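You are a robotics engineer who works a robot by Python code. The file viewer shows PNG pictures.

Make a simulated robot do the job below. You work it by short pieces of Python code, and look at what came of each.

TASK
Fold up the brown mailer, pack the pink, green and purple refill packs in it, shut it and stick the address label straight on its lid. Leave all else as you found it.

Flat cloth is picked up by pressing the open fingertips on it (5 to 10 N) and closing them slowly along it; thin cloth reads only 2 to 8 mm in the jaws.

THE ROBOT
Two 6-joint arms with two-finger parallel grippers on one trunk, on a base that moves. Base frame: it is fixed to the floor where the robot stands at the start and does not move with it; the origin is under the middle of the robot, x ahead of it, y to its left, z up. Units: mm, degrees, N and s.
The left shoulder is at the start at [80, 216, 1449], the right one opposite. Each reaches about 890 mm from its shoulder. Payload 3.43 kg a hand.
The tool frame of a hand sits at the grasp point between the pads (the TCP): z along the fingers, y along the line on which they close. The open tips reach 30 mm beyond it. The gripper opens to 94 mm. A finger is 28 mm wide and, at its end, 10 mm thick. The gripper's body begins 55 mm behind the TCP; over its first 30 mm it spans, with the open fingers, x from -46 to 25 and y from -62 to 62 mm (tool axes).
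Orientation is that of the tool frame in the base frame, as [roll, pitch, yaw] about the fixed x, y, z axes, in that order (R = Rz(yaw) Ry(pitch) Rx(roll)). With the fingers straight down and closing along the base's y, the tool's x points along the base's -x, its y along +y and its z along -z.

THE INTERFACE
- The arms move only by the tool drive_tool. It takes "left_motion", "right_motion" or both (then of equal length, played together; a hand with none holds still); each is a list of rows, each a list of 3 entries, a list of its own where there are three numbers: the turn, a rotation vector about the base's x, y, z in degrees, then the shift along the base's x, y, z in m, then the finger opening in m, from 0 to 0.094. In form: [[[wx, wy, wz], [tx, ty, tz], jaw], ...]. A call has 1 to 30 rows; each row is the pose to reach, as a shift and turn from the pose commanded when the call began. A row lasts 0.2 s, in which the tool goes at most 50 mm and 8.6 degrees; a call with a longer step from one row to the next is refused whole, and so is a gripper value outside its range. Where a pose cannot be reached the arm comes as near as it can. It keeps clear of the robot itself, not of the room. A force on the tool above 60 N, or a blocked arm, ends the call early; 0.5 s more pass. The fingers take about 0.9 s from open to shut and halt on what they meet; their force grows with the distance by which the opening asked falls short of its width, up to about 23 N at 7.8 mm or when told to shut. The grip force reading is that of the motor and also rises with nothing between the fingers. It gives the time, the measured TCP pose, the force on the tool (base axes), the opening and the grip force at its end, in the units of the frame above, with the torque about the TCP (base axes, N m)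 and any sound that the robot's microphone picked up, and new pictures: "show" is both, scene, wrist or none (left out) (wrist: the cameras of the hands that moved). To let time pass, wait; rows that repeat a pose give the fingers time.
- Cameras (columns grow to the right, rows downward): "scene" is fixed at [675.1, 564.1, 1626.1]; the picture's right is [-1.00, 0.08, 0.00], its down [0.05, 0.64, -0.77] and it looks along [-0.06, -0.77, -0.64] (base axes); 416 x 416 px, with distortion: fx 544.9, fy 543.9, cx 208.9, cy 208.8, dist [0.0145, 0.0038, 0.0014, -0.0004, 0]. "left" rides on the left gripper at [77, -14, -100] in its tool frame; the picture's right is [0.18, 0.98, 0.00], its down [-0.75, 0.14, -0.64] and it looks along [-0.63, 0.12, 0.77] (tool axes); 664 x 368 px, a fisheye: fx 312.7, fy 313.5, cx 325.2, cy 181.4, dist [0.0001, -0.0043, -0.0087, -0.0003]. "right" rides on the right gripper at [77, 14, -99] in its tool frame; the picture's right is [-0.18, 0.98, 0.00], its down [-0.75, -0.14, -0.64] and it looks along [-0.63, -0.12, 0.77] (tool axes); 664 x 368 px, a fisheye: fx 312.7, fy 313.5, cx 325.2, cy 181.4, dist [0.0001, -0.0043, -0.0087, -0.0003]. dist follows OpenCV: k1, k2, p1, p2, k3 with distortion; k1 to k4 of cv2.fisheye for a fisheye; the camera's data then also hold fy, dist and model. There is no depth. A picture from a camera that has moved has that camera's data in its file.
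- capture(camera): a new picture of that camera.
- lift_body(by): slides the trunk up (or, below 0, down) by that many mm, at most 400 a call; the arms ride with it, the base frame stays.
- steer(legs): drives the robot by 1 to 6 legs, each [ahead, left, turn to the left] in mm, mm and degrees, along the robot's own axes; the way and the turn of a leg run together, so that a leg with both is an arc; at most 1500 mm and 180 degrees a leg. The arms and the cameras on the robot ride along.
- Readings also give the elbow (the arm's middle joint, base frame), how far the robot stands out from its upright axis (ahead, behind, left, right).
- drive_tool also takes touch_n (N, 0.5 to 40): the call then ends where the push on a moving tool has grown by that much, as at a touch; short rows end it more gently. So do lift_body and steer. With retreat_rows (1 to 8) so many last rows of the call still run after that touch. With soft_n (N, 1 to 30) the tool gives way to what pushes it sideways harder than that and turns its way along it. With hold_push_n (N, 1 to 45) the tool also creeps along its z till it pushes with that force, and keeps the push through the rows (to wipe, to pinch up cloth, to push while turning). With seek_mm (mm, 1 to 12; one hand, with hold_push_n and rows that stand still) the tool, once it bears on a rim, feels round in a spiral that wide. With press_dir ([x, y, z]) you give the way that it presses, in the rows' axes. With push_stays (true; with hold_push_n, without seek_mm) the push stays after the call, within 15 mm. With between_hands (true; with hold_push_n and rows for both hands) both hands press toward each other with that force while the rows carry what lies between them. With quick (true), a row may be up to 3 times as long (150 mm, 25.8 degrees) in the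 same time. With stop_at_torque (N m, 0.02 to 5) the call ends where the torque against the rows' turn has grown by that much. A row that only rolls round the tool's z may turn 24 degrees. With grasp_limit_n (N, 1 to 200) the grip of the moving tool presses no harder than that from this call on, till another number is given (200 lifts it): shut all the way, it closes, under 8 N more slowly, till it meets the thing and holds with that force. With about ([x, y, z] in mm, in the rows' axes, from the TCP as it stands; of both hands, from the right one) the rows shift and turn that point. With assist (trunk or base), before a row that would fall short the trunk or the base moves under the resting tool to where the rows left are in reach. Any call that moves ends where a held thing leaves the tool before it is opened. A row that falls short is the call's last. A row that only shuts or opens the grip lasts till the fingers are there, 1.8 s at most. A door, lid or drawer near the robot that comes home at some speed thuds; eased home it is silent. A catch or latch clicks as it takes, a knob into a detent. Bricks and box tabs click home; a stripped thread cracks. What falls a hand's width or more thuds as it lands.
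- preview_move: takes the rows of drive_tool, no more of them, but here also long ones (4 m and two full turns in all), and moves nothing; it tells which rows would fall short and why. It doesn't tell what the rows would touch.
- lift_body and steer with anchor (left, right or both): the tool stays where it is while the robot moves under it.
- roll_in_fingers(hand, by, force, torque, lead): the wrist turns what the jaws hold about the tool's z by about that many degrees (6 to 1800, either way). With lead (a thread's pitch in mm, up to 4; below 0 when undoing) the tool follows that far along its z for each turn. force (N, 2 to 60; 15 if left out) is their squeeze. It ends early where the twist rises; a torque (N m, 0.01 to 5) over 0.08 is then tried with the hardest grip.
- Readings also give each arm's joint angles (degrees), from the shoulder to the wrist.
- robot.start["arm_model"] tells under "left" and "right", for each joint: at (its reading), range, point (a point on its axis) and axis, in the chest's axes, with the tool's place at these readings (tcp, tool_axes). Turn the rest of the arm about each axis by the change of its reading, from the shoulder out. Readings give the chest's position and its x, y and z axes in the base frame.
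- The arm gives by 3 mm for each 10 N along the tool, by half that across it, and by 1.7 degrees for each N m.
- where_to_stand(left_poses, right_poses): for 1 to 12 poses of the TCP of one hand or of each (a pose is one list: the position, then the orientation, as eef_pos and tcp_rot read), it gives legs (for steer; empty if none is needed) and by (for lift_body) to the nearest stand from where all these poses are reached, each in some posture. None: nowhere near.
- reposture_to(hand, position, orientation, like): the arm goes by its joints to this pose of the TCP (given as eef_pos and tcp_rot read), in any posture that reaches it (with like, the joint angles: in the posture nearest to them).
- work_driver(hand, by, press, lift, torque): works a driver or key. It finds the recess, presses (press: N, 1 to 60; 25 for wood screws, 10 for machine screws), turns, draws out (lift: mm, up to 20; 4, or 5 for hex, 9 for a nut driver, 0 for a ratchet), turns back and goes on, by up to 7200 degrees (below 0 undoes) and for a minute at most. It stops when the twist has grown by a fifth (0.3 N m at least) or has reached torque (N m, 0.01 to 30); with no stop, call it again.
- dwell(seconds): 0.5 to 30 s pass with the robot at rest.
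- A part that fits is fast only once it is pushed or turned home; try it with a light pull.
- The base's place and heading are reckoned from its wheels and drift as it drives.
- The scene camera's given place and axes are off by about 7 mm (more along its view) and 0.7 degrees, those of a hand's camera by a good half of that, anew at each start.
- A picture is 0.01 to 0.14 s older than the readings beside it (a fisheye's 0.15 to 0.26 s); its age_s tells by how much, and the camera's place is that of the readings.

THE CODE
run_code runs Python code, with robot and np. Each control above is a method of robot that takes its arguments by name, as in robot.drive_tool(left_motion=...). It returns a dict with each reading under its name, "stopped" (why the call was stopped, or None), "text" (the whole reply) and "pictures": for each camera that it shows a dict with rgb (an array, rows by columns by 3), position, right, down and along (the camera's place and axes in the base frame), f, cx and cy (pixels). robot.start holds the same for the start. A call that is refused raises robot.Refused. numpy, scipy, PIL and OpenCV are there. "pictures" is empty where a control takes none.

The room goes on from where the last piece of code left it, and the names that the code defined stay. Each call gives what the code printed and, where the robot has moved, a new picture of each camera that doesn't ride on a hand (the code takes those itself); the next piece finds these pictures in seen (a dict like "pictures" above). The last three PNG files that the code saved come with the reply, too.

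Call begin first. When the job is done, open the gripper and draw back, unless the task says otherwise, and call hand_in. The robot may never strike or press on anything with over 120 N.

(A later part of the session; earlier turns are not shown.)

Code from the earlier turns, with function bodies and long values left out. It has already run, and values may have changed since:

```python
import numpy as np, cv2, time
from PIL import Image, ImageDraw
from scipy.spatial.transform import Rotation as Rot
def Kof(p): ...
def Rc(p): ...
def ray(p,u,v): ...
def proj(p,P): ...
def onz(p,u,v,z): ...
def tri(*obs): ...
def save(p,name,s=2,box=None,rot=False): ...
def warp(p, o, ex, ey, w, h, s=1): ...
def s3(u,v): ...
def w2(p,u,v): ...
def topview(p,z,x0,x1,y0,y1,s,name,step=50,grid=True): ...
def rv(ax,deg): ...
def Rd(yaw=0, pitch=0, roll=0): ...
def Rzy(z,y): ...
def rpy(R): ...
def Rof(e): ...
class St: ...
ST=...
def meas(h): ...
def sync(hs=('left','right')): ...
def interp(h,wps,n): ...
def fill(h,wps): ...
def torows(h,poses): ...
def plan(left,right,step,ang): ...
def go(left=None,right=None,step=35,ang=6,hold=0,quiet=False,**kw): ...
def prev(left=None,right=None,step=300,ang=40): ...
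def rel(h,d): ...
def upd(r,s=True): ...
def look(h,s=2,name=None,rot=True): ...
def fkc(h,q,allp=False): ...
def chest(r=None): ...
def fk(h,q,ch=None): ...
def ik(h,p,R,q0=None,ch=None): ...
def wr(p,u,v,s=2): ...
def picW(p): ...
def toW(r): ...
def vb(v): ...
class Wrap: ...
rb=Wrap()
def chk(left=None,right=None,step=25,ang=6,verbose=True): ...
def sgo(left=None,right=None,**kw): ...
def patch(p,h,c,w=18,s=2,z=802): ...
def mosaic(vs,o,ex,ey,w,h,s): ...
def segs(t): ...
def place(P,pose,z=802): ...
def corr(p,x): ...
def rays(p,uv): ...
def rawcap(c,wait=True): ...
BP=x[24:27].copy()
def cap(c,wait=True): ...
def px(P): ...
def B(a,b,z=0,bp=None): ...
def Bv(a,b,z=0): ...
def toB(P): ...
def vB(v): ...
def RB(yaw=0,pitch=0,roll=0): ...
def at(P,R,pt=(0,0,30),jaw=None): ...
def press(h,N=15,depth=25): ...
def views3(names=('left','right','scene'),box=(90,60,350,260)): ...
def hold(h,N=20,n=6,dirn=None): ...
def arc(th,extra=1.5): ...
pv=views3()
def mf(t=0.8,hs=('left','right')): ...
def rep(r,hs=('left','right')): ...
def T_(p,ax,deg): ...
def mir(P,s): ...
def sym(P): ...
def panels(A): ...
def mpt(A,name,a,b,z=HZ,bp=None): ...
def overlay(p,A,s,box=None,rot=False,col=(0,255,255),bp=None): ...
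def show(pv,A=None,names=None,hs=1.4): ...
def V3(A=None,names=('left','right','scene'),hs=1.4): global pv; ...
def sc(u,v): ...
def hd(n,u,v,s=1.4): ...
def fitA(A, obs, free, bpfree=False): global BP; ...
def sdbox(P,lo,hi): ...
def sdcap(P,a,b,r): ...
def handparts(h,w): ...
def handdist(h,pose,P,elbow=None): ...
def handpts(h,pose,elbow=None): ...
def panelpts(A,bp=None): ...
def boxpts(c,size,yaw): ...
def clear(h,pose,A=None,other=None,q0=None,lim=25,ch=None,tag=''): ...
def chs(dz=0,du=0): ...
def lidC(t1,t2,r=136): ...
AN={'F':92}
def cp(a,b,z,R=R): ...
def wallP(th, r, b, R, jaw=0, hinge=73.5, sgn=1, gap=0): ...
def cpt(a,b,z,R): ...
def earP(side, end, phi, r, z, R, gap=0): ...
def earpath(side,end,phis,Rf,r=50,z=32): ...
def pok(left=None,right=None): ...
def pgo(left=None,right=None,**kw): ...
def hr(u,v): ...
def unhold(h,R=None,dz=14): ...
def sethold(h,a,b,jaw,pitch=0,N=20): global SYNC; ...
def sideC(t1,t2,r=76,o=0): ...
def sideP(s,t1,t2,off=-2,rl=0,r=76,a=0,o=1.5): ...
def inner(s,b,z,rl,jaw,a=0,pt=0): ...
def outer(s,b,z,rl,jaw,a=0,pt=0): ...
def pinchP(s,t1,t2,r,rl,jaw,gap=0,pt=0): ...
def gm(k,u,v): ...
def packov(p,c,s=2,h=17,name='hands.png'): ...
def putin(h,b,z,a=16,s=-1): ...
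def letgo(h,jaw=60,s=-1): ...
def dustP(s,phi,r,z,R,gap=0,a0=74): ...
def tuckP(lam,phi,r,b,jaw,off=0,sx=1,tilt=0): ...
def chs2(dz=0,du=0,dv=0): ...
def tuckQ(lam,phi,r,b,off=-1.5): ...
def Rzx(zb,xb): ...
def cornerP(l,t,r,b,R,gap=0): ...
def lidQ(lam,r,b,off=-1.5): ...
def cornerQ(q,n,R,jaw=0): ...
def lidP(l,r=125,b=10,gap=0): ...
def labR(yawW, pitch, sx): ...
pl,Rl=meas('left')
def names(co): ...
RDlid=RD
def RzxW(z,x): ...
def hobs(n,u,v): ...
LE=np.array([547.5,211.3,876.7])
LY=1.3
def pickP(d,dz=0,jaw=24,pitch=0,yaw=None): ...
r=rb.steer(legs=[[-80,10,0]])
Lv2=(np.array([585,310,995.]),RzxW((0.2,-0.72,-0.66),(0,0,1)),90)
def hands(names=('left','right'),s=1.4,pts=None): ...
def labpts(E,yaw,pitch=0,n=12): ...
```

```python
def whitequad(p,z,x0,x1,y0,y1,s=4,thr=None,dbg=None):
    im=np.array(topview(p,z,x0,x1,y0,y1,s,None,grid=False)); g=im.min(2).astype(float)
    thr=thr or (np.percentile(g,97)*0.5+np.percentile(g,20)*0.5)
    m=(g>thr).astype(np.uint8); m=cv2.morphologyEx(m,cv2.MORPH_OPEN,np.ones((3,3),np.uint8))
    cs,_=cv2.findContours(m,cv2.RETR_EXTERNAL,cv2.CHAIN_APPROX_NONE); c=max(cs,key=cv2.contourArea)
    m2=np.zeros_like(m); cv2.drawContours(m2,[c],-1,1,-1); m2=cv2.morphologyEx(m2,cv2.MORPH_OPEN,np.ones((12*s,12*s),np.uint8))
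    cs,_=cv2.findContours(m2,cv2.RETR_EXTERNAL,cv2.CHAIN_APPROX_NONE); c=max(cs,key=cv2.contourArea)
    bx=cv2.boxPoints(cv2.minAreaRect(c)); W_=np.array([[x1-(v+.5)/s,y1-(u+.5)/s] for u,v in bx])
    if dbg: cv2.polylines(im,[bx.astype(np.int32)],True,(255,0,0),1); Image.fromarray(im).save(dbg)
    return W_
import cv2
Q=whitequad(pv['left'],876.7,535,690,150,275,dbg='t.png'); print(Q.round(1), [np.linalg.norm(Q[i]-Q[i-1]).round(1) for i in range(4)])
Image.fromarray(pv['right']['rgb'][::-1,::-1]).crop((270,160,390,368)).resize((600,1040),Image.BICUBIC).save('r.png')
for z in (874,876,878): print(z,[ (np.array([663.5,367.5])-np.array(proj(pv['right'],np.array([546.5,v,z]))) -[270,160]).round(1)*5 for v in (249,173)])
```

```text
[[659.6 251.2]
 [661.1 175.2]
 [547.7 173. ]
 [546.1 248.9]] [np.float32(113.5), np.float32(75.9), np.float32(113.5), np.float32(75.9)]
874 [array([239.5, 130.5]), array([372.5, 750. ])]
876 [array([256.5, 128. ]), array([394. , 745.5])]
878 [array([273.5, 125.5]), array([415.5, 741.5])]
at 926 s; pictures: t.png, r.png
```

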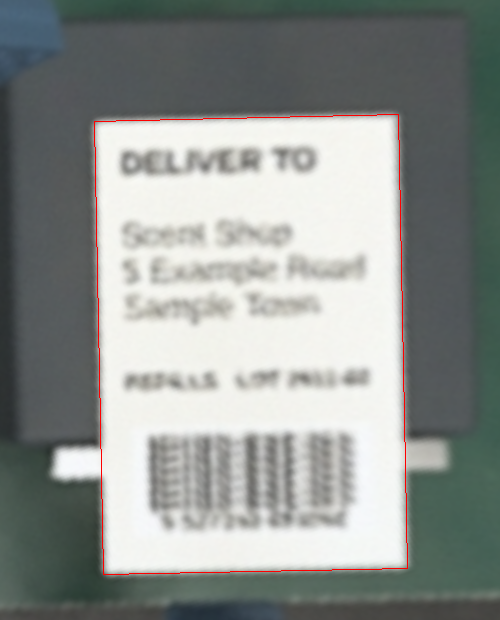

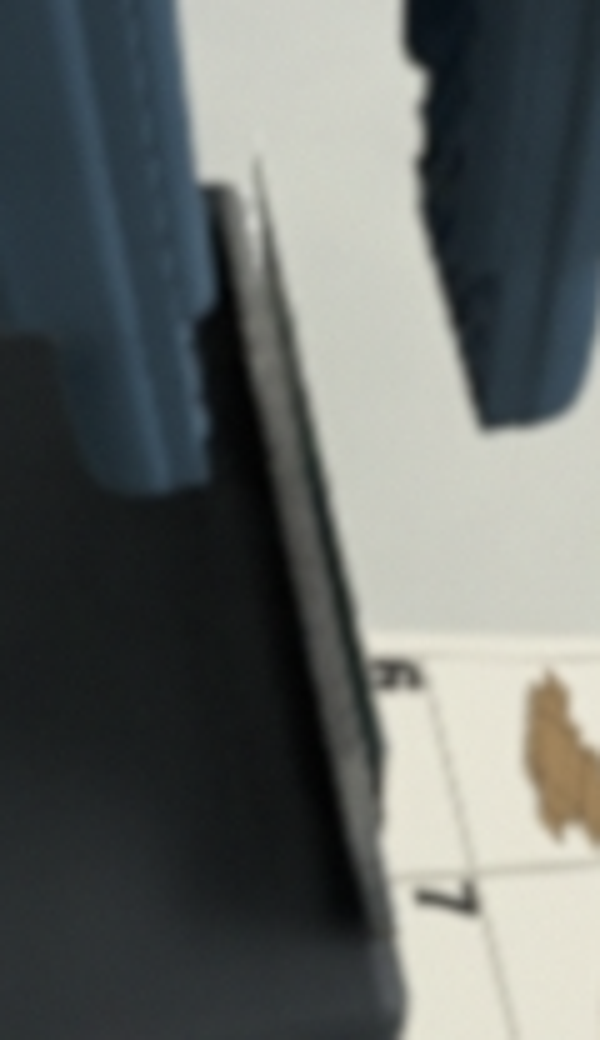

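```python
LE=np.array([546.9,211.0,875.7]); LY=1.15
SYNC=True; sync()
pgo(right=[pickP(-6,0,18)],step=6,quiet=True); rep(ST.r,['right'])
r=pgo(right=[pickP(15,0,18)],step=5,quiet=True,touch_n=4); rep(r,['right'])
p,R=meas('right'); print('tip',(p+R@[0,0,30]).round(1), 'R err',np.degrees(Rot.from_matrix(R@pickP(15)[1].T).as_rotvec()).round(2))
rb.dwell(seconds=0.5)
for n in ('left','right'): pv[n]=cap(n,wait=False)
hands(pts=labpts(LE,LY))
```

```text
R p [511.5 209.8 877.1] tipB [ 13.7 673.4  77.2] F_B [1.  0.7 0.4] w 18.4 g 0.0 q [ -30  -20    0   73 -136  -46   56]
 R p [530.7 212.  873.9] tipB [ 32.8 670.1  73.6] F_B [-0.1 -0.6  0.9] w 18.4 g 0.1 q [ -27  -17    0   72 -139  -43   58]
tip [560.7 212.5 873.6] R err [ 0.09  0.5  -0.15]
at 929 s; pictures: scene, hands.png
```

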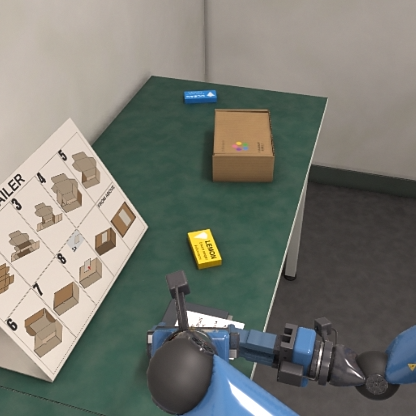

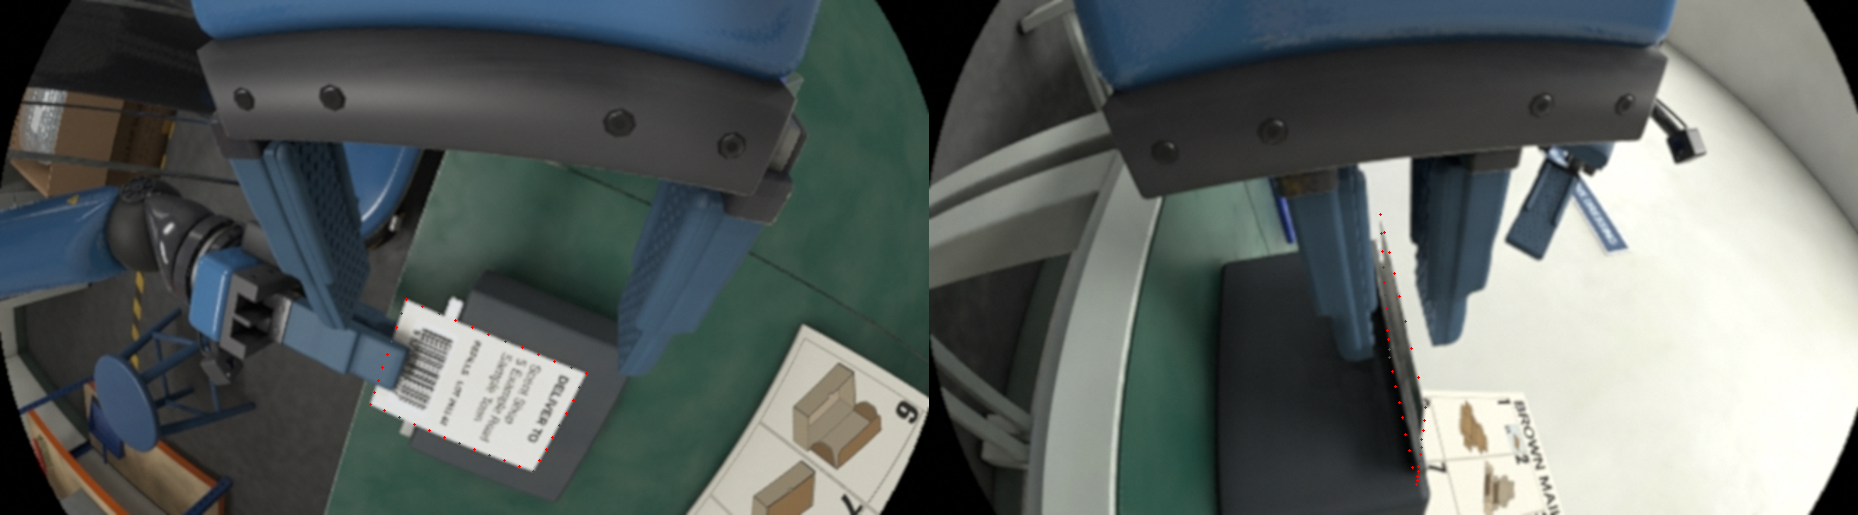

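```python
sync(['right']); go(right=[pickP(16,0.3,18)],step=3,quiet=True,hold=1)
p,R=meas('right'); print('tip',(p+R@[0,0,30]).round(1))
SYNC=False
P=ST.cmd['right']
go(right=[(P[0],P[1],8)],quiet=True)
r=go(right=[(P[0],P[1],0)],quiet=True,hold=3); rep(r,['right'])
mf(0.6,['right'])
p,R=meas('right'); print('tip',(p+R@[0,0,30]).round(1))
for n in ('left','right'): pv[n]=cap(n,wait=False)
hands(pts=labpts(LE,LY))
```

```text
tip [563.1 211.6 876.9]
 R p [533.2 210.8 877. ] tipB [ 34.9 668.6  77.1] F_B [-0.9 -0.7  0.1] w 0.0 g 21.3 q [ -26  -17    0   72 -142  -42   60]
  R tipB [ 35.  668.6  77.1] F_B [ 0.06  0.05 -0.14] w 0.0
tip [563.3 211.6 877.1]
at 932 s; pictures: scene, hands.png
```

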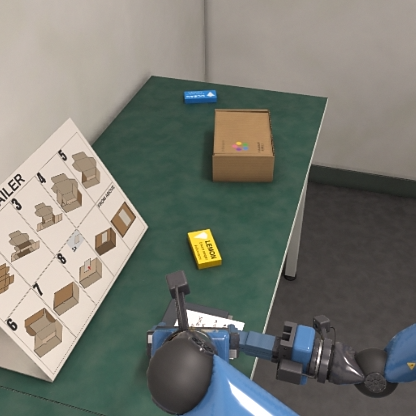

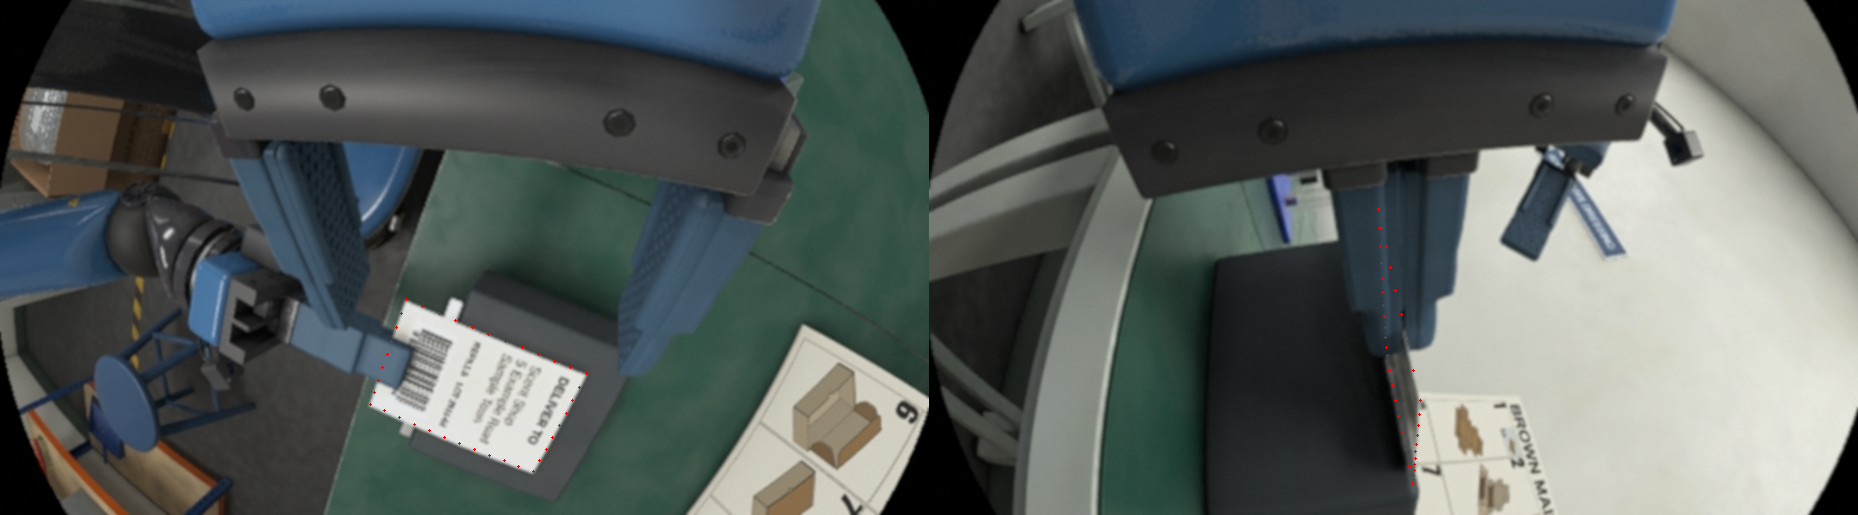

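```python
P=ST.cmd['right']; Ppick=P
for d,dz in ((0,3),(0,7),(1,12)):
    r=go(right=[(P[0]+[d,0,dz],P[1],0)],step=2,quiet=True,touch_n=8); print(r['stopped']); mf(0.5,['right'])
    if r['stopped']: break
for n in ('left','right'): pv[n]=cap(n,wait=False)
hands(pts=labpts(LE,LY))
```

```text
None
  R tipB [ 33.5 669.   80. ] F_B [-0.32  0.1  -0.35] w 0.0
None
  R tipB [ 34.2 669.2  83.1] F_B [-0.03  0.05 -0.04] w 0.0
None
  R tipB [ 34.9 667.1  88.6] F_B [-0.25 -0.06 -0.46] w 0.0
at 936 s; pictures: scene, hands.png
```

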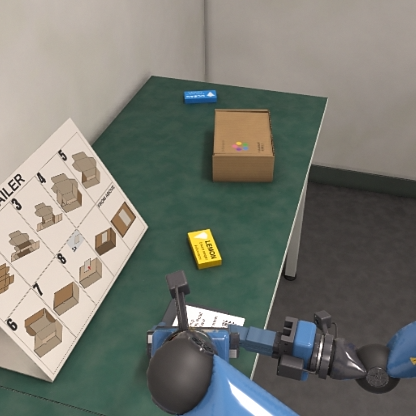

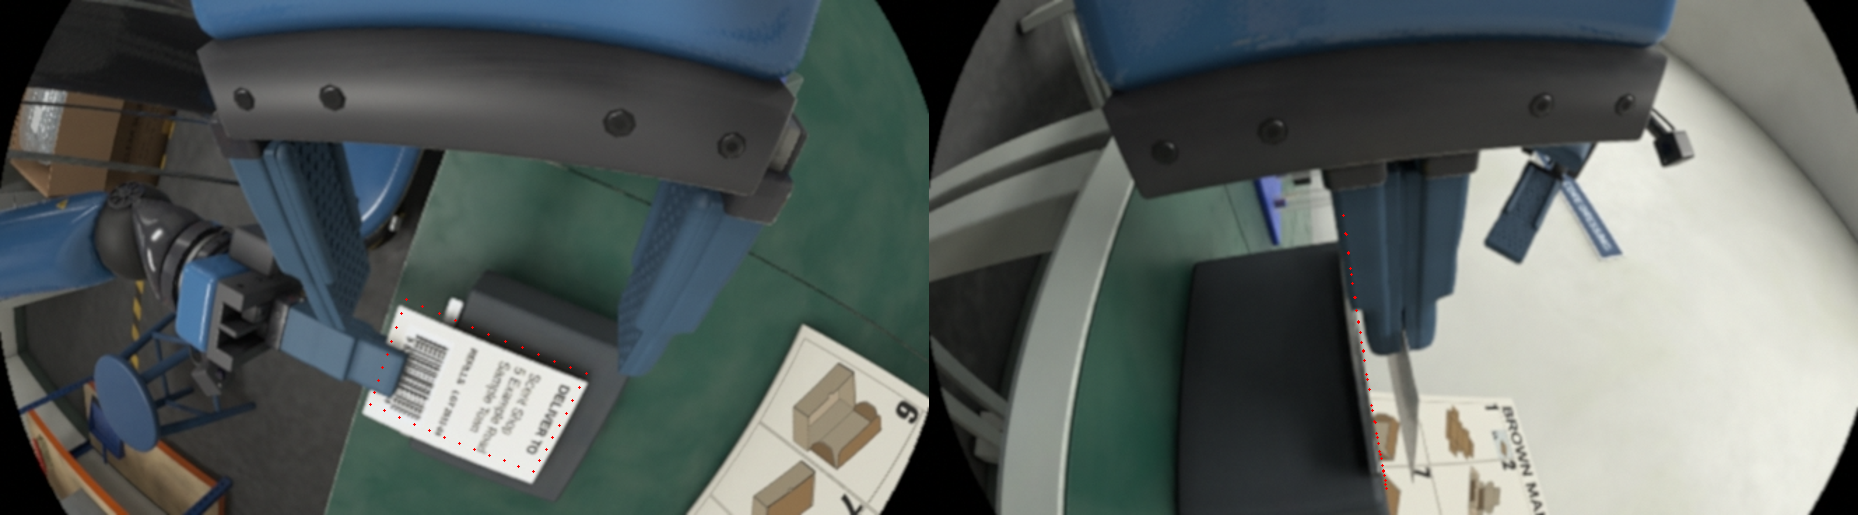

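```python
SYNC=True
go(right=[(P[0]+[-5,0,40],P[1],0)],step=8,quiet=True)
rb.dwell(seconds=0.8)
for n in ('left','right'): pv[n]=cap(n,wait=False)
p,R=meas('right'); tip=p+R@[0,0,30]; print(tip)
Q=whitequad(pv['left'],tip[2],525,690,150,275,dbg='t.png',thr=150); print(Q.round(1), [np.linalg.norm(Q[i]-Q[i-1]).round(1) for i in range(4)])
Qt=np.array([R.T@(np.r_[q,tip[2]]-p) for q in Q]); print(Qt.round(1))
hands(pts=[np.r_[q,tip[2]] for q in Q])
```

```text
[556.03 209.84 916.4 ]
[[654.7 250.3]
 [656.2 173.9]
 [541.8 171.8]
 [540.4 248.2]] [np.float32(114.4), np.float32(76.4), np.float32(114.4), np.float32(76.4)]
[[-37.7   0.2 129.8]
 [ 38.7   0.5 129.1]
 [ 37.7   0.1  14.7]
 [-38.7  -0.2  15.4]]
at 938 s; pictures: scene, t.png, hands.png
```

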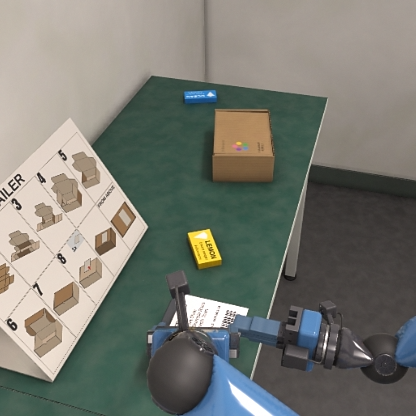

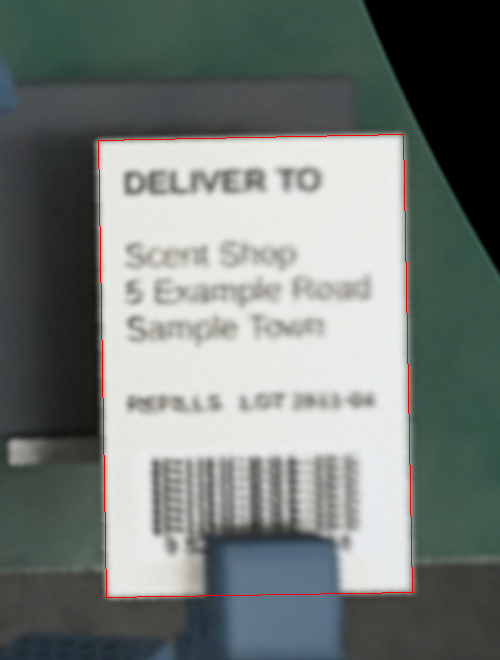

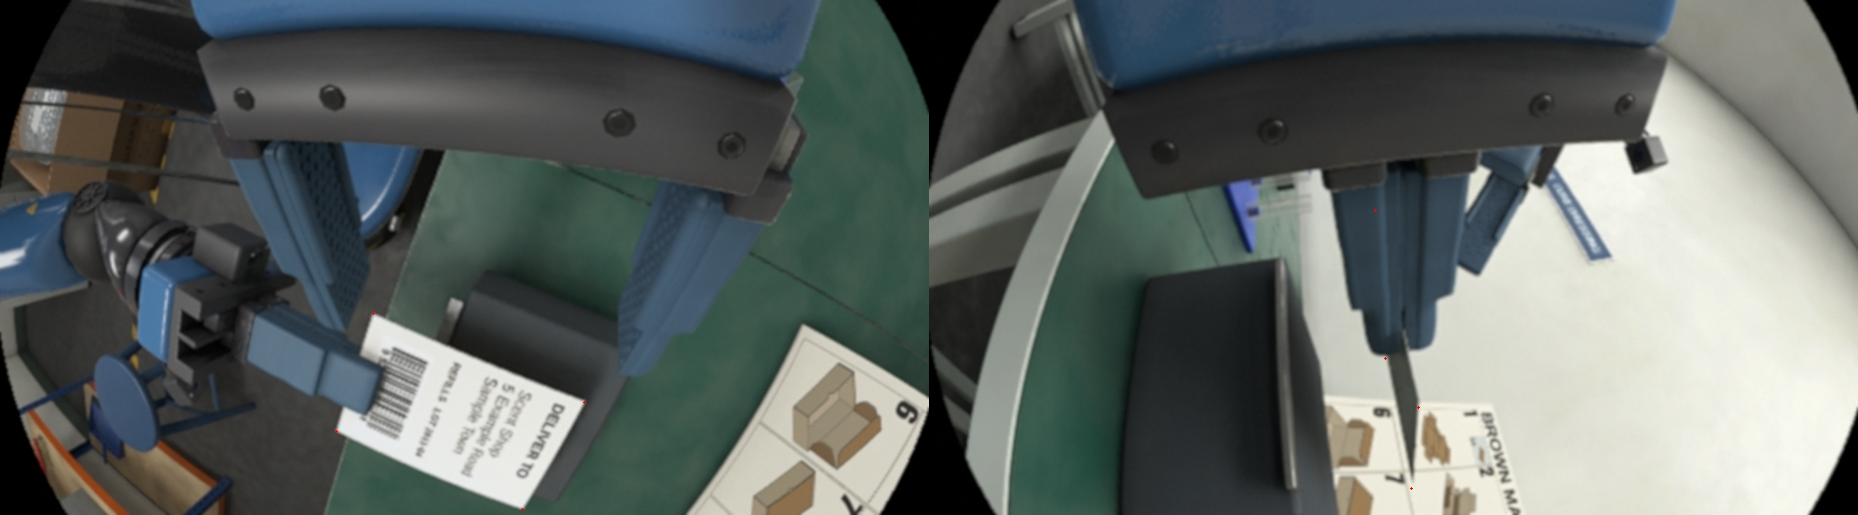

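```python
cp=np.array(ST.r['chest position'])
Lw=(np.array([cp[0]+370,cp[1]+120,1030.]),Rl,90)
Rw=(np.array([cp[0]+385,cp[1]-125,975.]),labR(1,5,-1),0)
clear('left',Lw,AN); clear('right',Rw,AN,other=Lw,lim=80)
pgo(left=[Lw],step=25,quiet=True); pgo(right=[Rw],step=12,quiet=True)
r=rb.steer(legs=[[130,-287,0]]); upd(r); print(r['stopped'], r['robot x, y, heading'], r['chest position'])
```

```text
l q [  8 -18 130  41 -94 118]  zmin 199 
 r q [ -41  -32  105 -102  -41   20]  zmin 130 
 L p [ 604.4  177.5 1028.6] tipB [ 68.4 603.8 206.9] F_B [ 1.1 -0.1  0.5] w 90.1 g 0.1 q [  7 -18   0 130  41 -94 118]
 R p [619.4 -65.6 975. ] tipB [ 40.3 378.9 172.2] F_B [-0.6 -0.1  0. ] w 0.0 g 22.0 q [ -41  -32    0  105 -102  -41   20]
None [238.9, -30.4, -20.7] [ 232.28   57.35 1447.2 ]
at 944 s; pictures: scene
```

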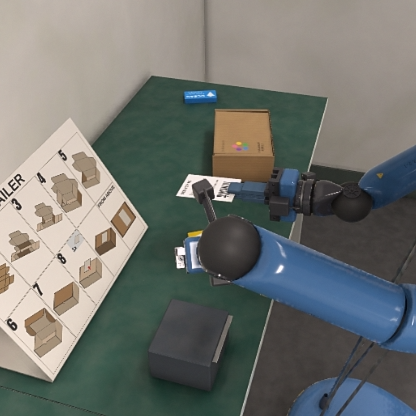

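```python
def layP(a_tip,b,z,pitch,jaw=0,dyaw=0): return at(B(a_tip,b,z),labR(BP[2]+dyaw,pitch,-1),jaw=jaw)
for cv in (-413,-360,-310):
    ch=(np.array([308,cv,1447.]),np.eye(3)); print('cv',cv)
    for P in (layP(-42,-18,140,5),layP(-42,-18,93,6),layP(-85,-18,95,6)): clear('right',P,AN,ch=ch,lim=0)
    clear('left',cornerQ(np.array([20,-18,83.]),np.array([0,0,1.]),RDlid),AN,ch=ch,lim=0)
    clear('left',at(B(20,-18,83),RB(0,0,0),jaw=0),AN,ch=ch,lim=0)
```

```text
cv -413
 r q [ -54  -32   99 -111  -41   31]  zmin 98 
 r q [ -54  -28   88 -117  -43   39]  zmin 52 f+/F:1 f+/L:3 f+/T:6
 r q [ -71  -32   90 -105  -58   35]  zmin 54 
 l q [-24  -8 101  31 -60 132]  zmin 82 f+/L:1 f-/L:2
 l q [ -36   13   87    0 -100   52]  zmin 83 f+/L:2 f-/L:2
cv -360
 r q [ -31  -37  100 -144  -26   58]  zmin 98 
 r q [ -31  -33   90 -150  -30   65]  zmin 52 f+/F:1 f+/L:3 f+/T:6
 r q [ -46  -38   91 -131  -41   52]  zmin 54 
 l q [-32  -4  97  26 -56 141]  zmin 82 f+/L:1 f-/L:2
 l q [-41  18  79   0 -97  57]  zmin 83 f+/L:2 f-/L:2
cv -310
 r q [ -18  -39  101 -164  -23   75] IKERR 21 zmin 98 
 r q [ -19  -35   91 -164  -29   76] IKERR 22 zmin 52 f+/F:1 f+/L:3 f+/T:6
 r q [ -21  -40   92 -164  -33   77] IKERR 21 zmin 54 
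 l q [-39   0  92  21 -53 148]  zmin 82 f+/L:1 f-/L:2
 l q [-45  24  70   0 -94  62]  zmin 83 f+/L:2 f-/L:2
at 944 s; pictures: none, as the robot has not moved
```

```python
r=rb.steer(legs=[[74,0,0],[0,-432,0]]); upd(r); print(r['stopped'], r['robot x, y, heading'], r['chest position'])
V3(AN)
```

```text
L p [ 681.5 -260.9 1029.3] tipB [ 19.8 161.4 207.6] F_B [-0.2 -0.5  0.1] w 90.1 g 0.2 q [  7 -18   0 130  41 -94 118]
 R p [ 697.6 -504.1  973.9] tipB [ -7.3 -64.1 171.2] F_B [-0.1 -0.9  0.5] w 0.0 g 21.8 q [ -41  -32    0  105 -102  -41   20]
None [155.9, -464.5, -20.4] [ 311.01 -381.59 1448.5 ]
at 949 s; pictures: scene, hands.png, scene.png
```

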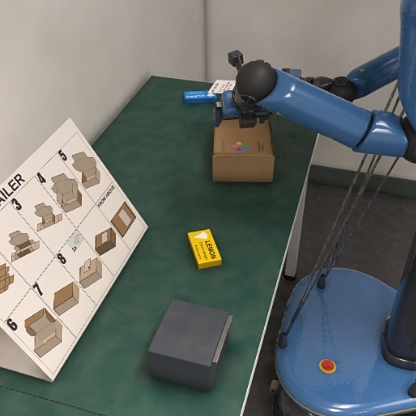

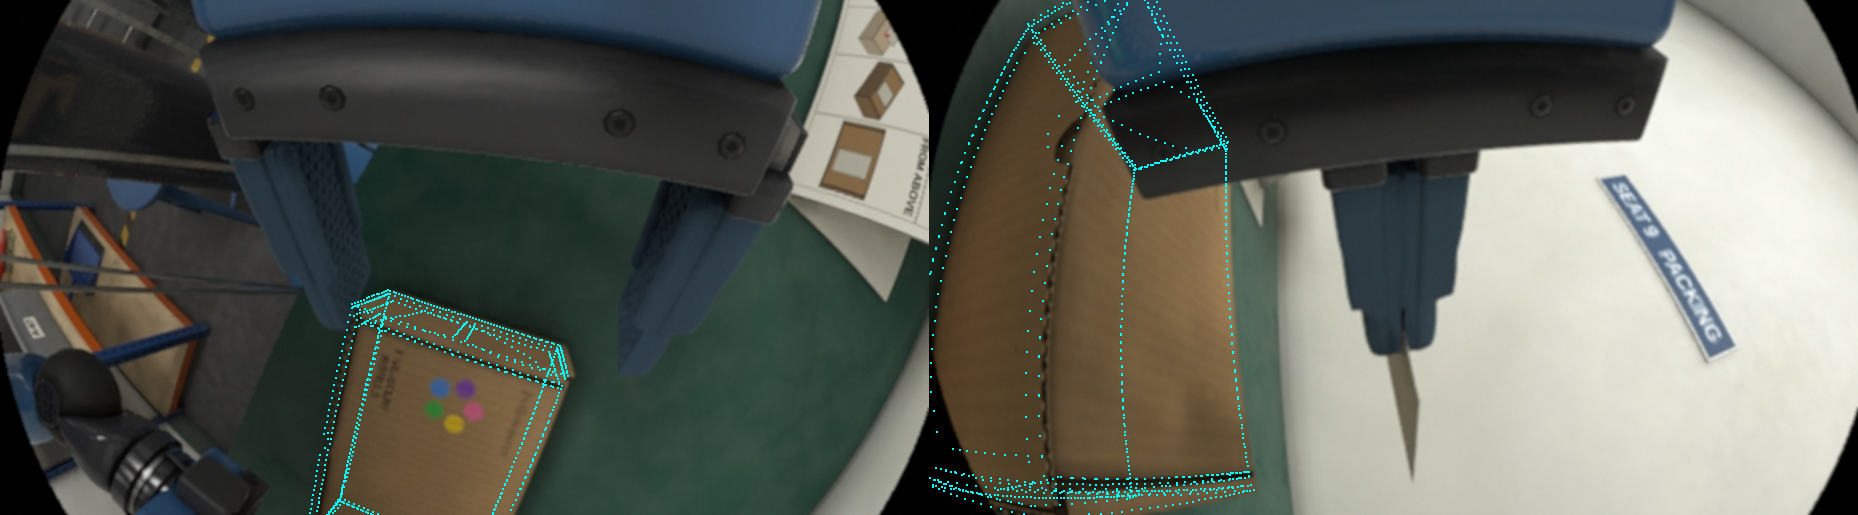

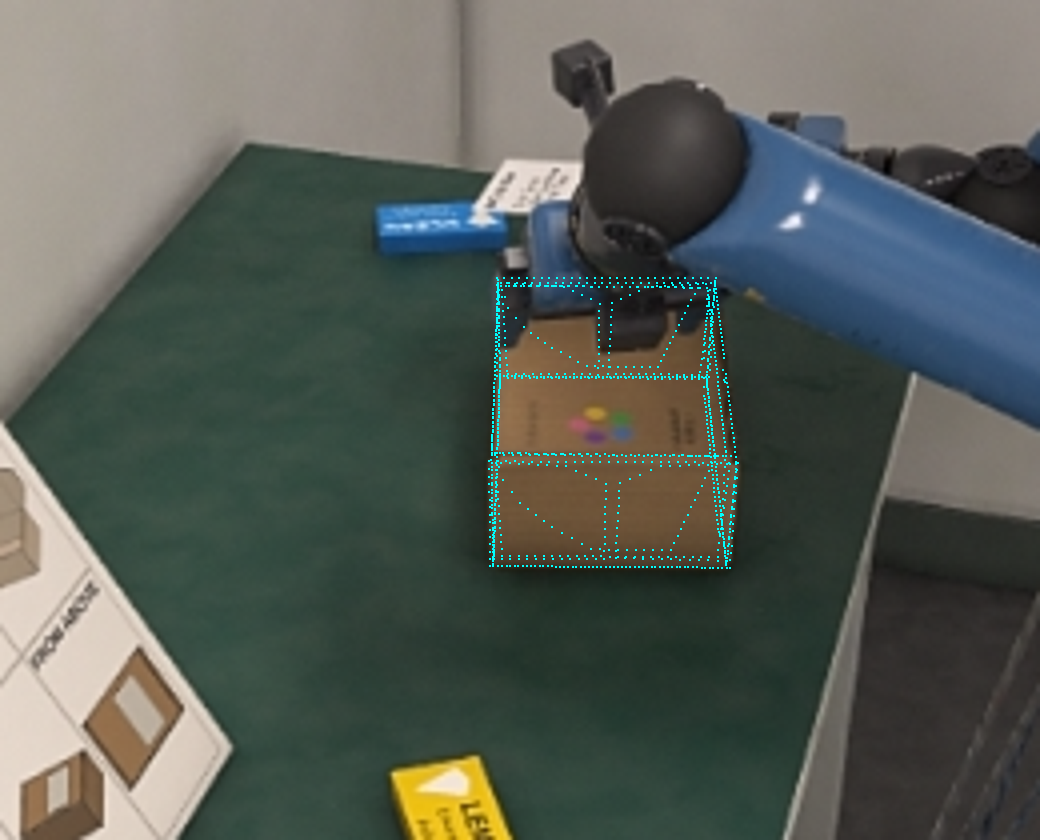

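```python
SYNC=True; sync()
Rh=layP(-42,-18,135,0)
RL2=Rzx((0.12,-0.72,-0.66),(0,0,1))
Lv=(B(0,60,190),RL2,90)
clear('right',Rh,AN,other=Lv,lim=60); clear('left',Lv,AN)
pgo(right=[Rh],step=12,quiet=True); pgo(left=[Lv],step=20,quiet=True)
rb.dwell(seconds=0.8)
for n in ('left','right'): pv[n]=cap(n,wait=False)
def boxview(p,z,s=4,name='t.png',a0=-100,a1=100,b0=-145,b1=145):
    im=Image.fromarray(warp(p,B(a1,b1,z),Bv(0,-1,0),Bv(-1,0,0),b1-b0,a1-a0,s)); d=ImageDraw.Draw(im)
    for a in range(-80,81,20):
        d.text((2,(a1-a)*s-5),str(a),fill=(255,255,0))
        for b in range(-140,141,20):
            u,v=(b1-b)*s,(a1-a)*s; d.line([u-3,v,u+3,v],fill=(255,0,0)); d.line([u,v-3,u,v+3],fill=(255,0,0))
    for b in range(-120,121,20): d.text(((b1-b)*s-8,2),str(b),fill=(255,255,0))
    if name: im.save(name)
    return im
boxview(pv['left'],81); hands(s=1.4)
```

```text
r q [ -41  -34   94 -136  -39   53]  zmin 85 body/F:51 body/L:57 body/T:57 f+/OTHER:48 f-/OTHER:41
 l q [-19 -15 119  34 -70 133]  zmin 159
at 953 s; pictures: scene, t.png, hands.png
```

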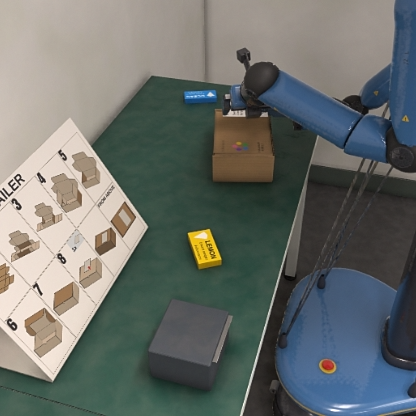

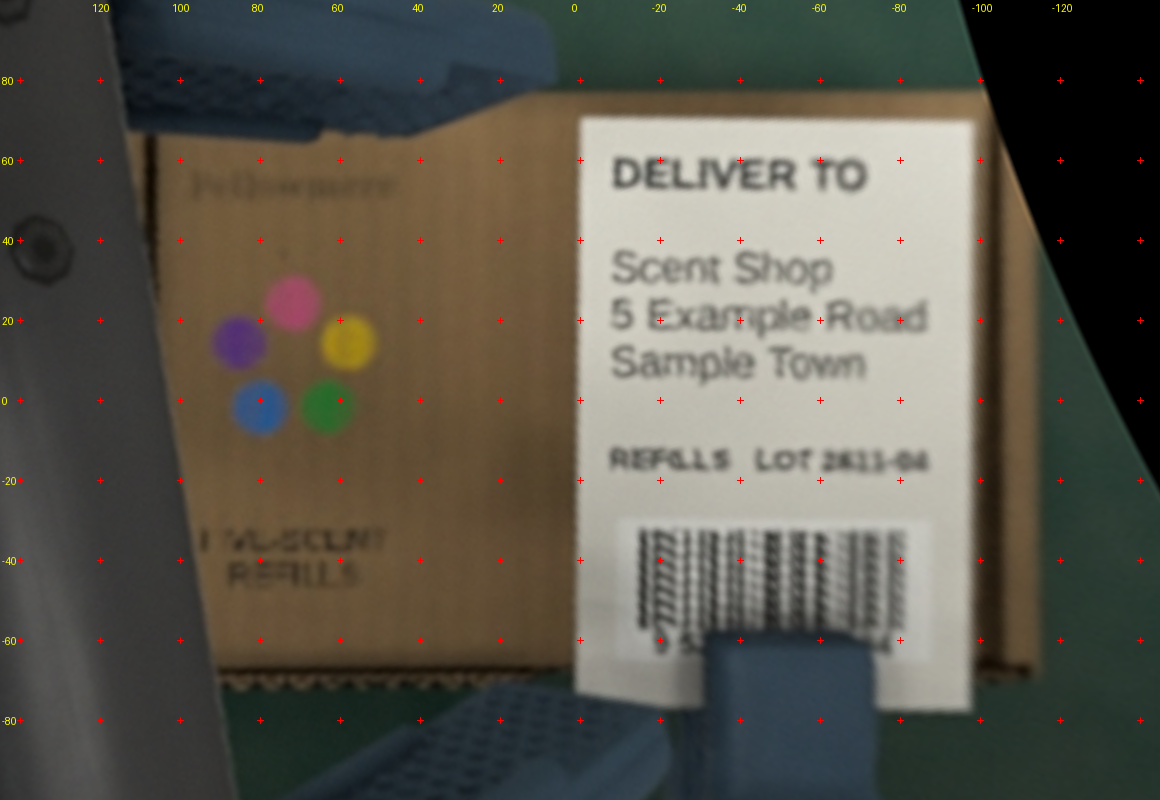

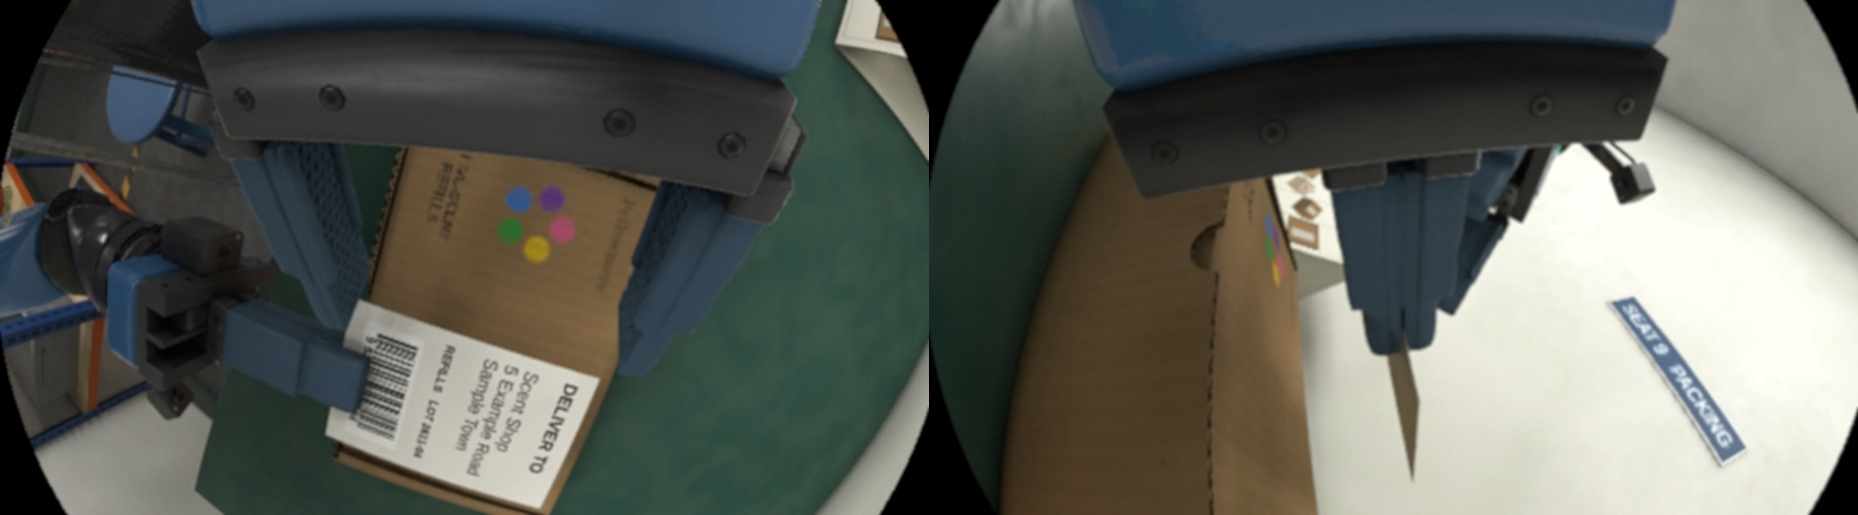

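```python
BPold=BP.copy(); BP[:2]=B(3.6,1.5,0)[:2]; print(BP)
AN.update(L=91.3,T=88.7)
TH=8.5; AT=-39.5; BL=-18
def lay(dz,jaw=0,back=0):
    P=layP(AT,BL,97+dz,TH,jaw,dyaw=0.5); return (P[0]-back*P[1][:,2],P[1],jaw)
for P in (lay(0),lay(0,6),lay(0,6,25),lay(10,6,45)): clear('right',P,AN,lim=12)
print(pok(right=[lay(20),lay(0),lay(0,6,25),lay(10,6,45)]))
pgo(right=[lay(20),lay(5)],step=8,quiet=True)
Lv=(B(8,62,165),RL2,90); clear('left',Lv,AN,other=lay(0),lim=50)
pgo(left=[Lv],step=12,quiet=True)
sync(); go(right=[lay(5)],step=3,quiet=True,hold=1)
rb.dwell(seconds=0.8)
for n in ('left','right'): pv[n]=cap(n,wait=False)
def labcorners():
    p,R=meas('right'); return np.array([p+R@q for q in ([-37.7,0,129.6],[38.5,0,129],[37.7,0,14.8],[-38.5,0,15.4])])
C=labcorners(); print(np.array([toB(c_) for c_ in C]).round(1))
boxview(pv['left'],82); hands(pts=C)
```

```text
[ 719.56 -437.63   16.23]
 r q [ -39  -32   93 -131  -30   48]  zmin 60 
 r q [ -39  -32   93 -131  -30   48]  zmin 60 f+/F:3 f+/L:4
 r q [ -46  -35   94 -123  -36   43]  zmin 64 
 r q [ -56  -39   98 -112  -43   36]  zmin 77 
True
 l q [-17 -14 113  36 -67 128]  zmin 134 
[[ 58.   20.8  87.9]
 [ 58.4 -55.4  87.9]
 [-54.6 -56.1 104.6]
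 [-55.   20.1 104.6]]
at 957 s; pictures: scene, t.png, hands.png
```

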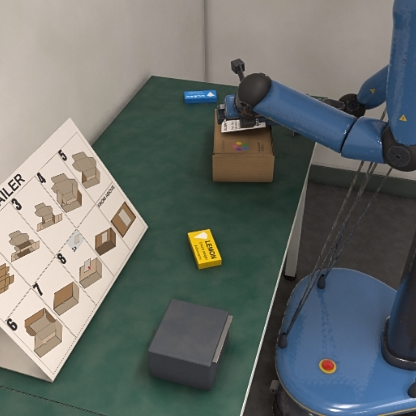

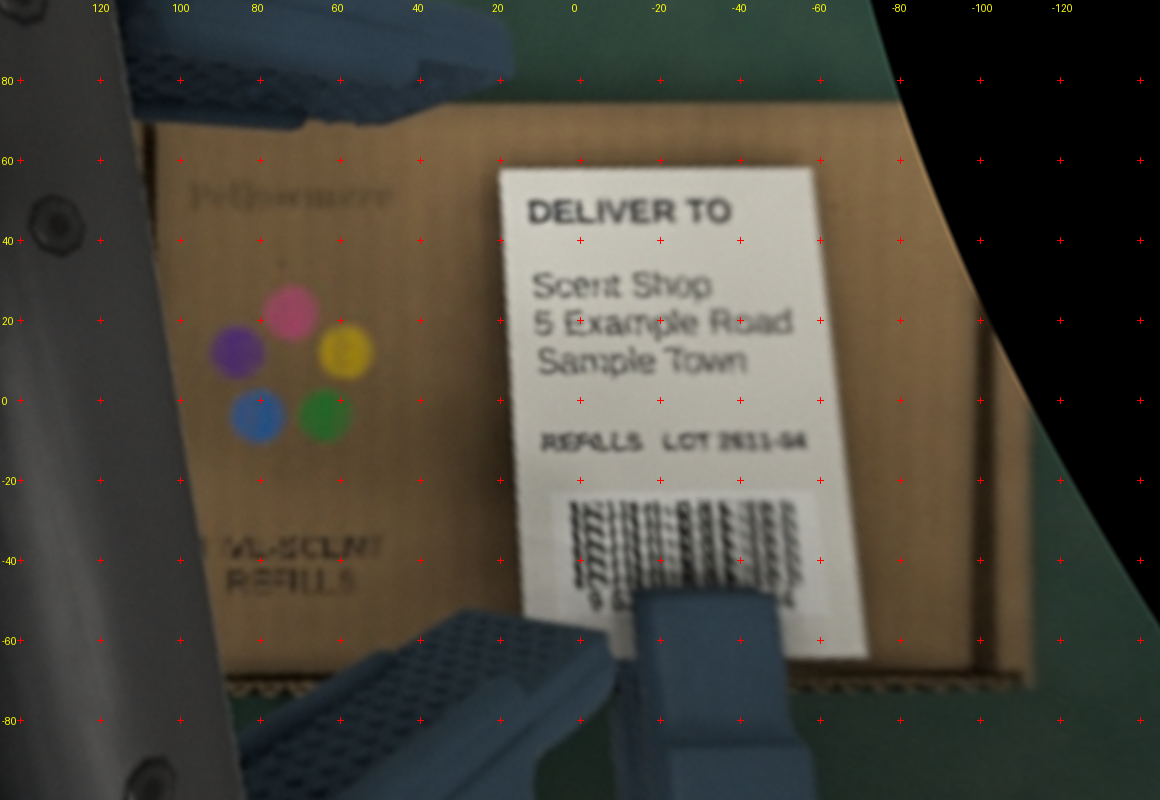

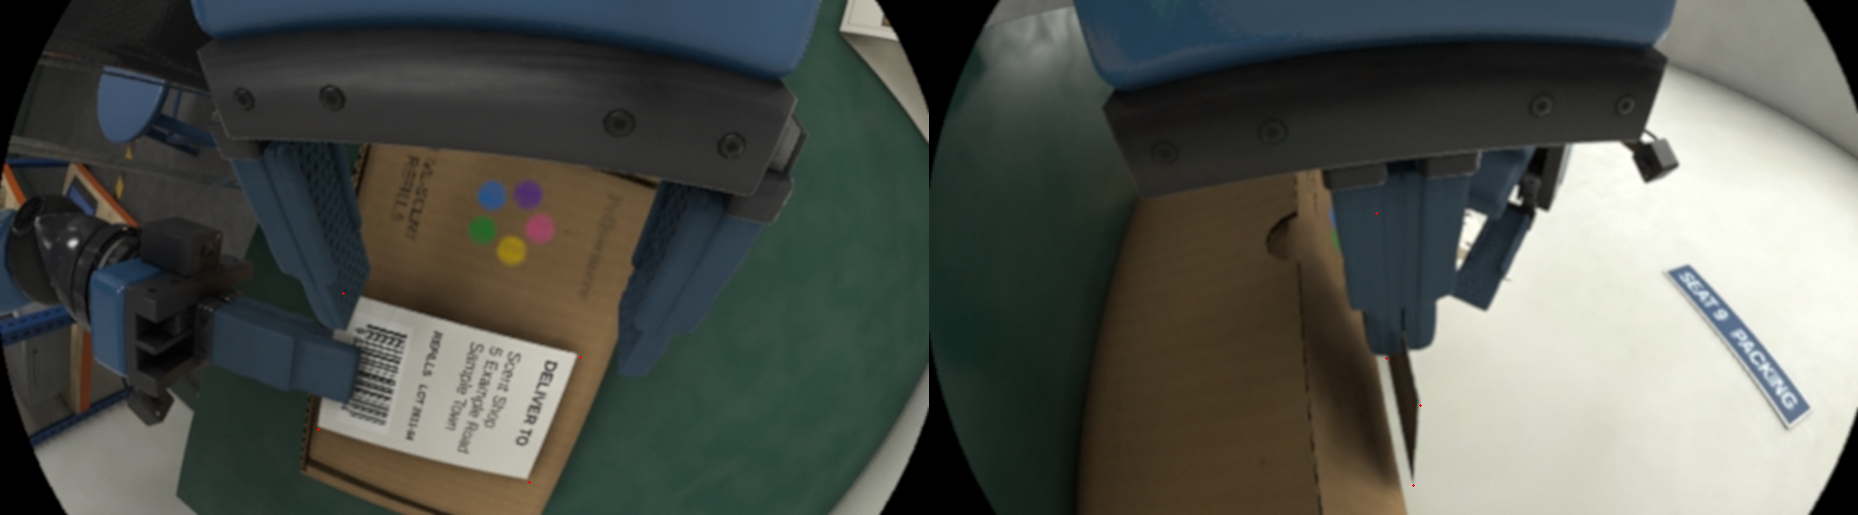

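```python
RV=Rzx((0,0,-1),(0,-1,0))
def pin(a,b,z): return at(B(a,b,z),RV,jaw=0)
Lm=(B(30,35,175),Rzx((0.05,-0.4,-0.9),(0,-1,0)),0)
go(left=[(Lv[0],Lv[1],0)],quiet=True)
for P in (Lm,pin(60,BL,115),pin(60,BL,83)): clear('left',P,AN,other=lay(0),lim=50)
pgo(left=[Lm,pin(60,BL,115),pin(60,BL,100)],step=12,ang=5,quiet=True)
sync(); go(right=[lay(2.5)],step=2,quiet=True,hold=1); 
print(np.array([toB(c_) for c_ in labcorners()]).round(1)); mf(0.6)
for n in ('left','right'): pv[n]=cap(n,wait=False)
hands(pts=labcorners())
Image.fromarray(pv['right']['rgb'][::-1,::-1]).crop((250,200,400,368)).resize((900,1008),Image.BICUBIC).save('r.png')
```

```text
l q [-27   1 109  15 -91 135]  zmin 141 
 l q [ -35   21   81    0 -102  141]  zmin 115 
 l q [-35  21  75   0 -96 141]  zmin 83 f-/B:4 f+/L:2 f-/L:2
[[ 59.2  22.1  85.3]
 [ 59.6 -54.1  85.3]
 [-53.4 -54.8 102. ]
 [-53.8  21.4 102. ]]
  L tipB [ 60.1 -16.8  99.4] F_B [-0.27  0.15  0.17] w 0.0
  R tipB [-38.8 -17.   99.8] F_B [ 0.19 -0.   -0.08] w 0.0
at 963 s; pictures: scene, hands.png, r.png
```

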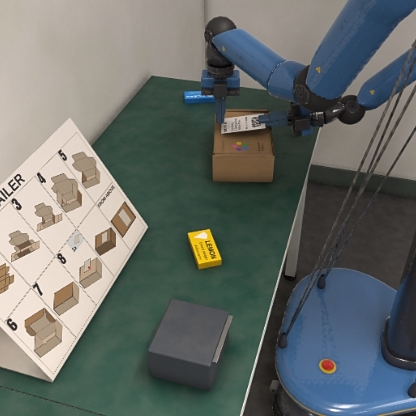

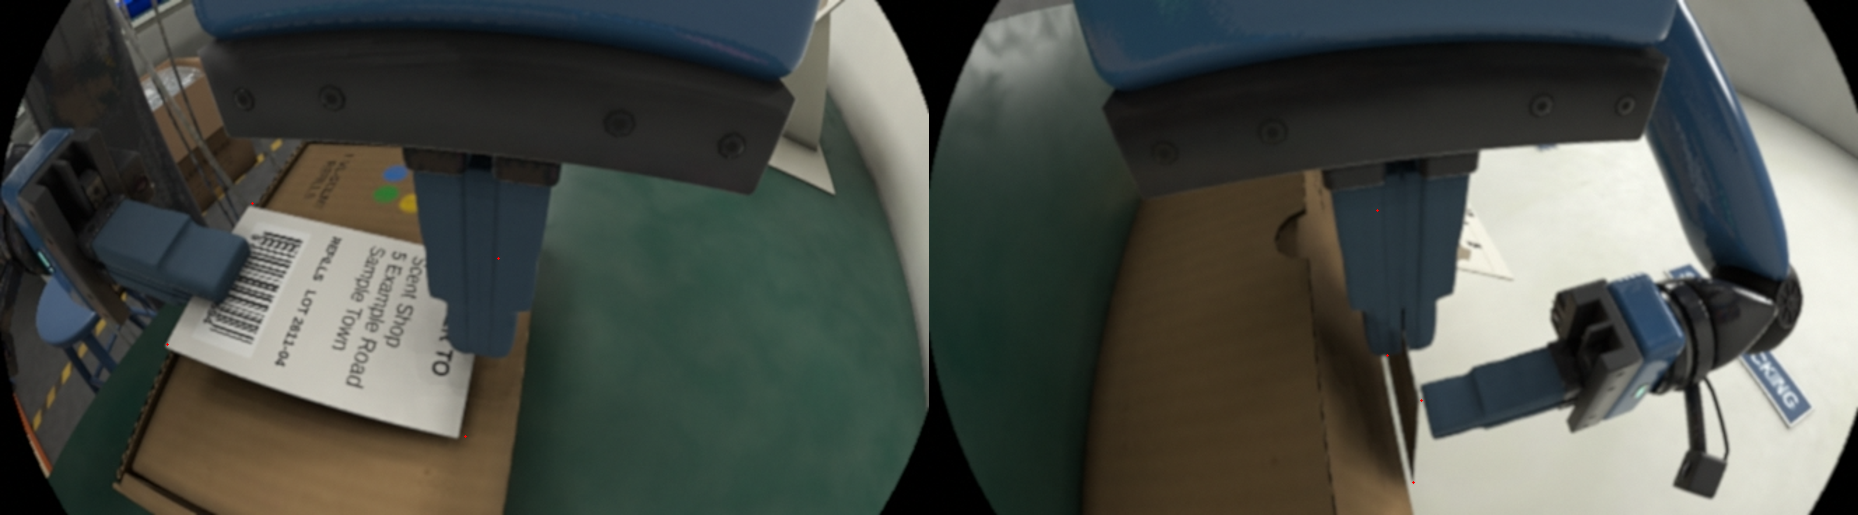

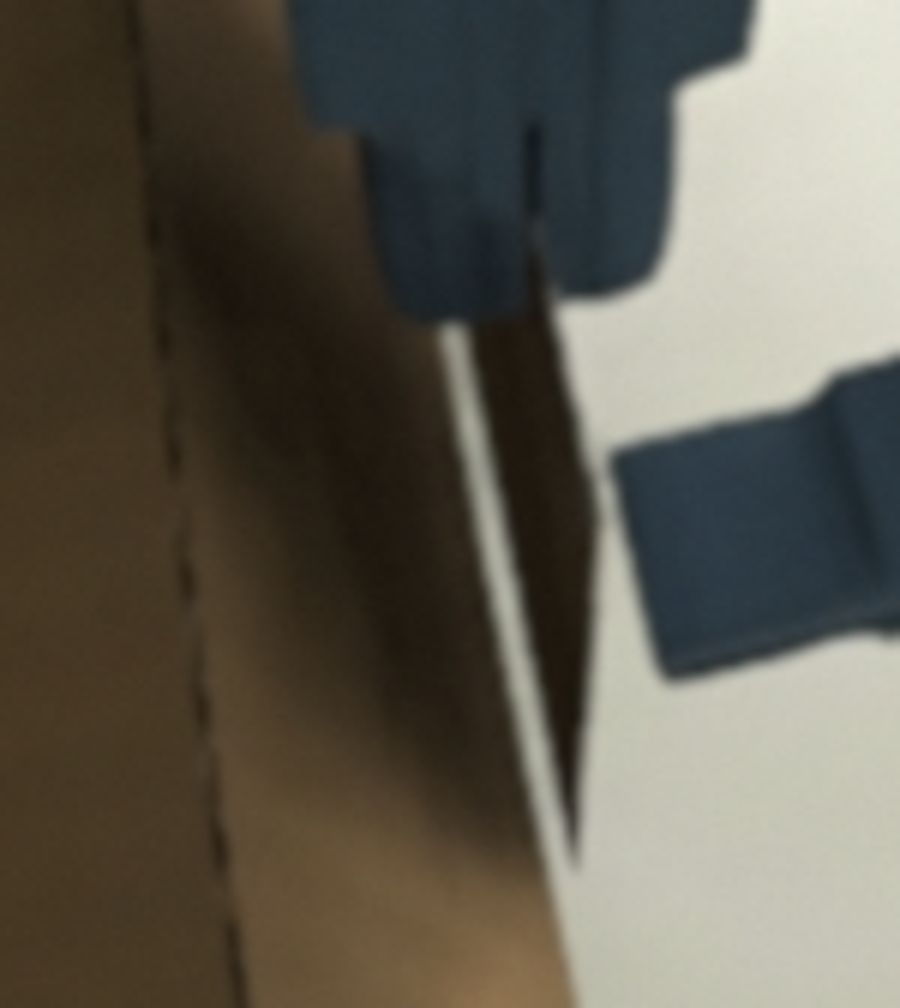

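```python
def rpx(P): return ((np.array([663.5,367.5])-np.array(proj(pv['right'],P))-[250,200])*6).round(0)
for z in (78,80,82,84): print(z,[rpx(B(73.5,b,z)) for b in (-20,-50,-70)])
for z in (83,85,87): print('corner',z,rpx(B(58,-54,z)),rpx(B(58,22,z)))
```

```text
78 [array([484., 655.]), array([526., 869.]), array([ 557., 1017.])]
80 [array([498., 652.]), array([542., 866.]), array([ 573., 1014.])]
82 [array([513., 649.]), array([557., 863.]), array([ 589., 1011.])]
84 [array([528., 646.]), array([573., 859.]), array([ 605., 1007.])]
corner 83 [554. 870.] [445. 325.]
corner 85 [571. 866.] [460. 322.]
corner 87 [588. 862.] [474. 319.]
at 963 s; pictures: none, as the robot has not moved
```

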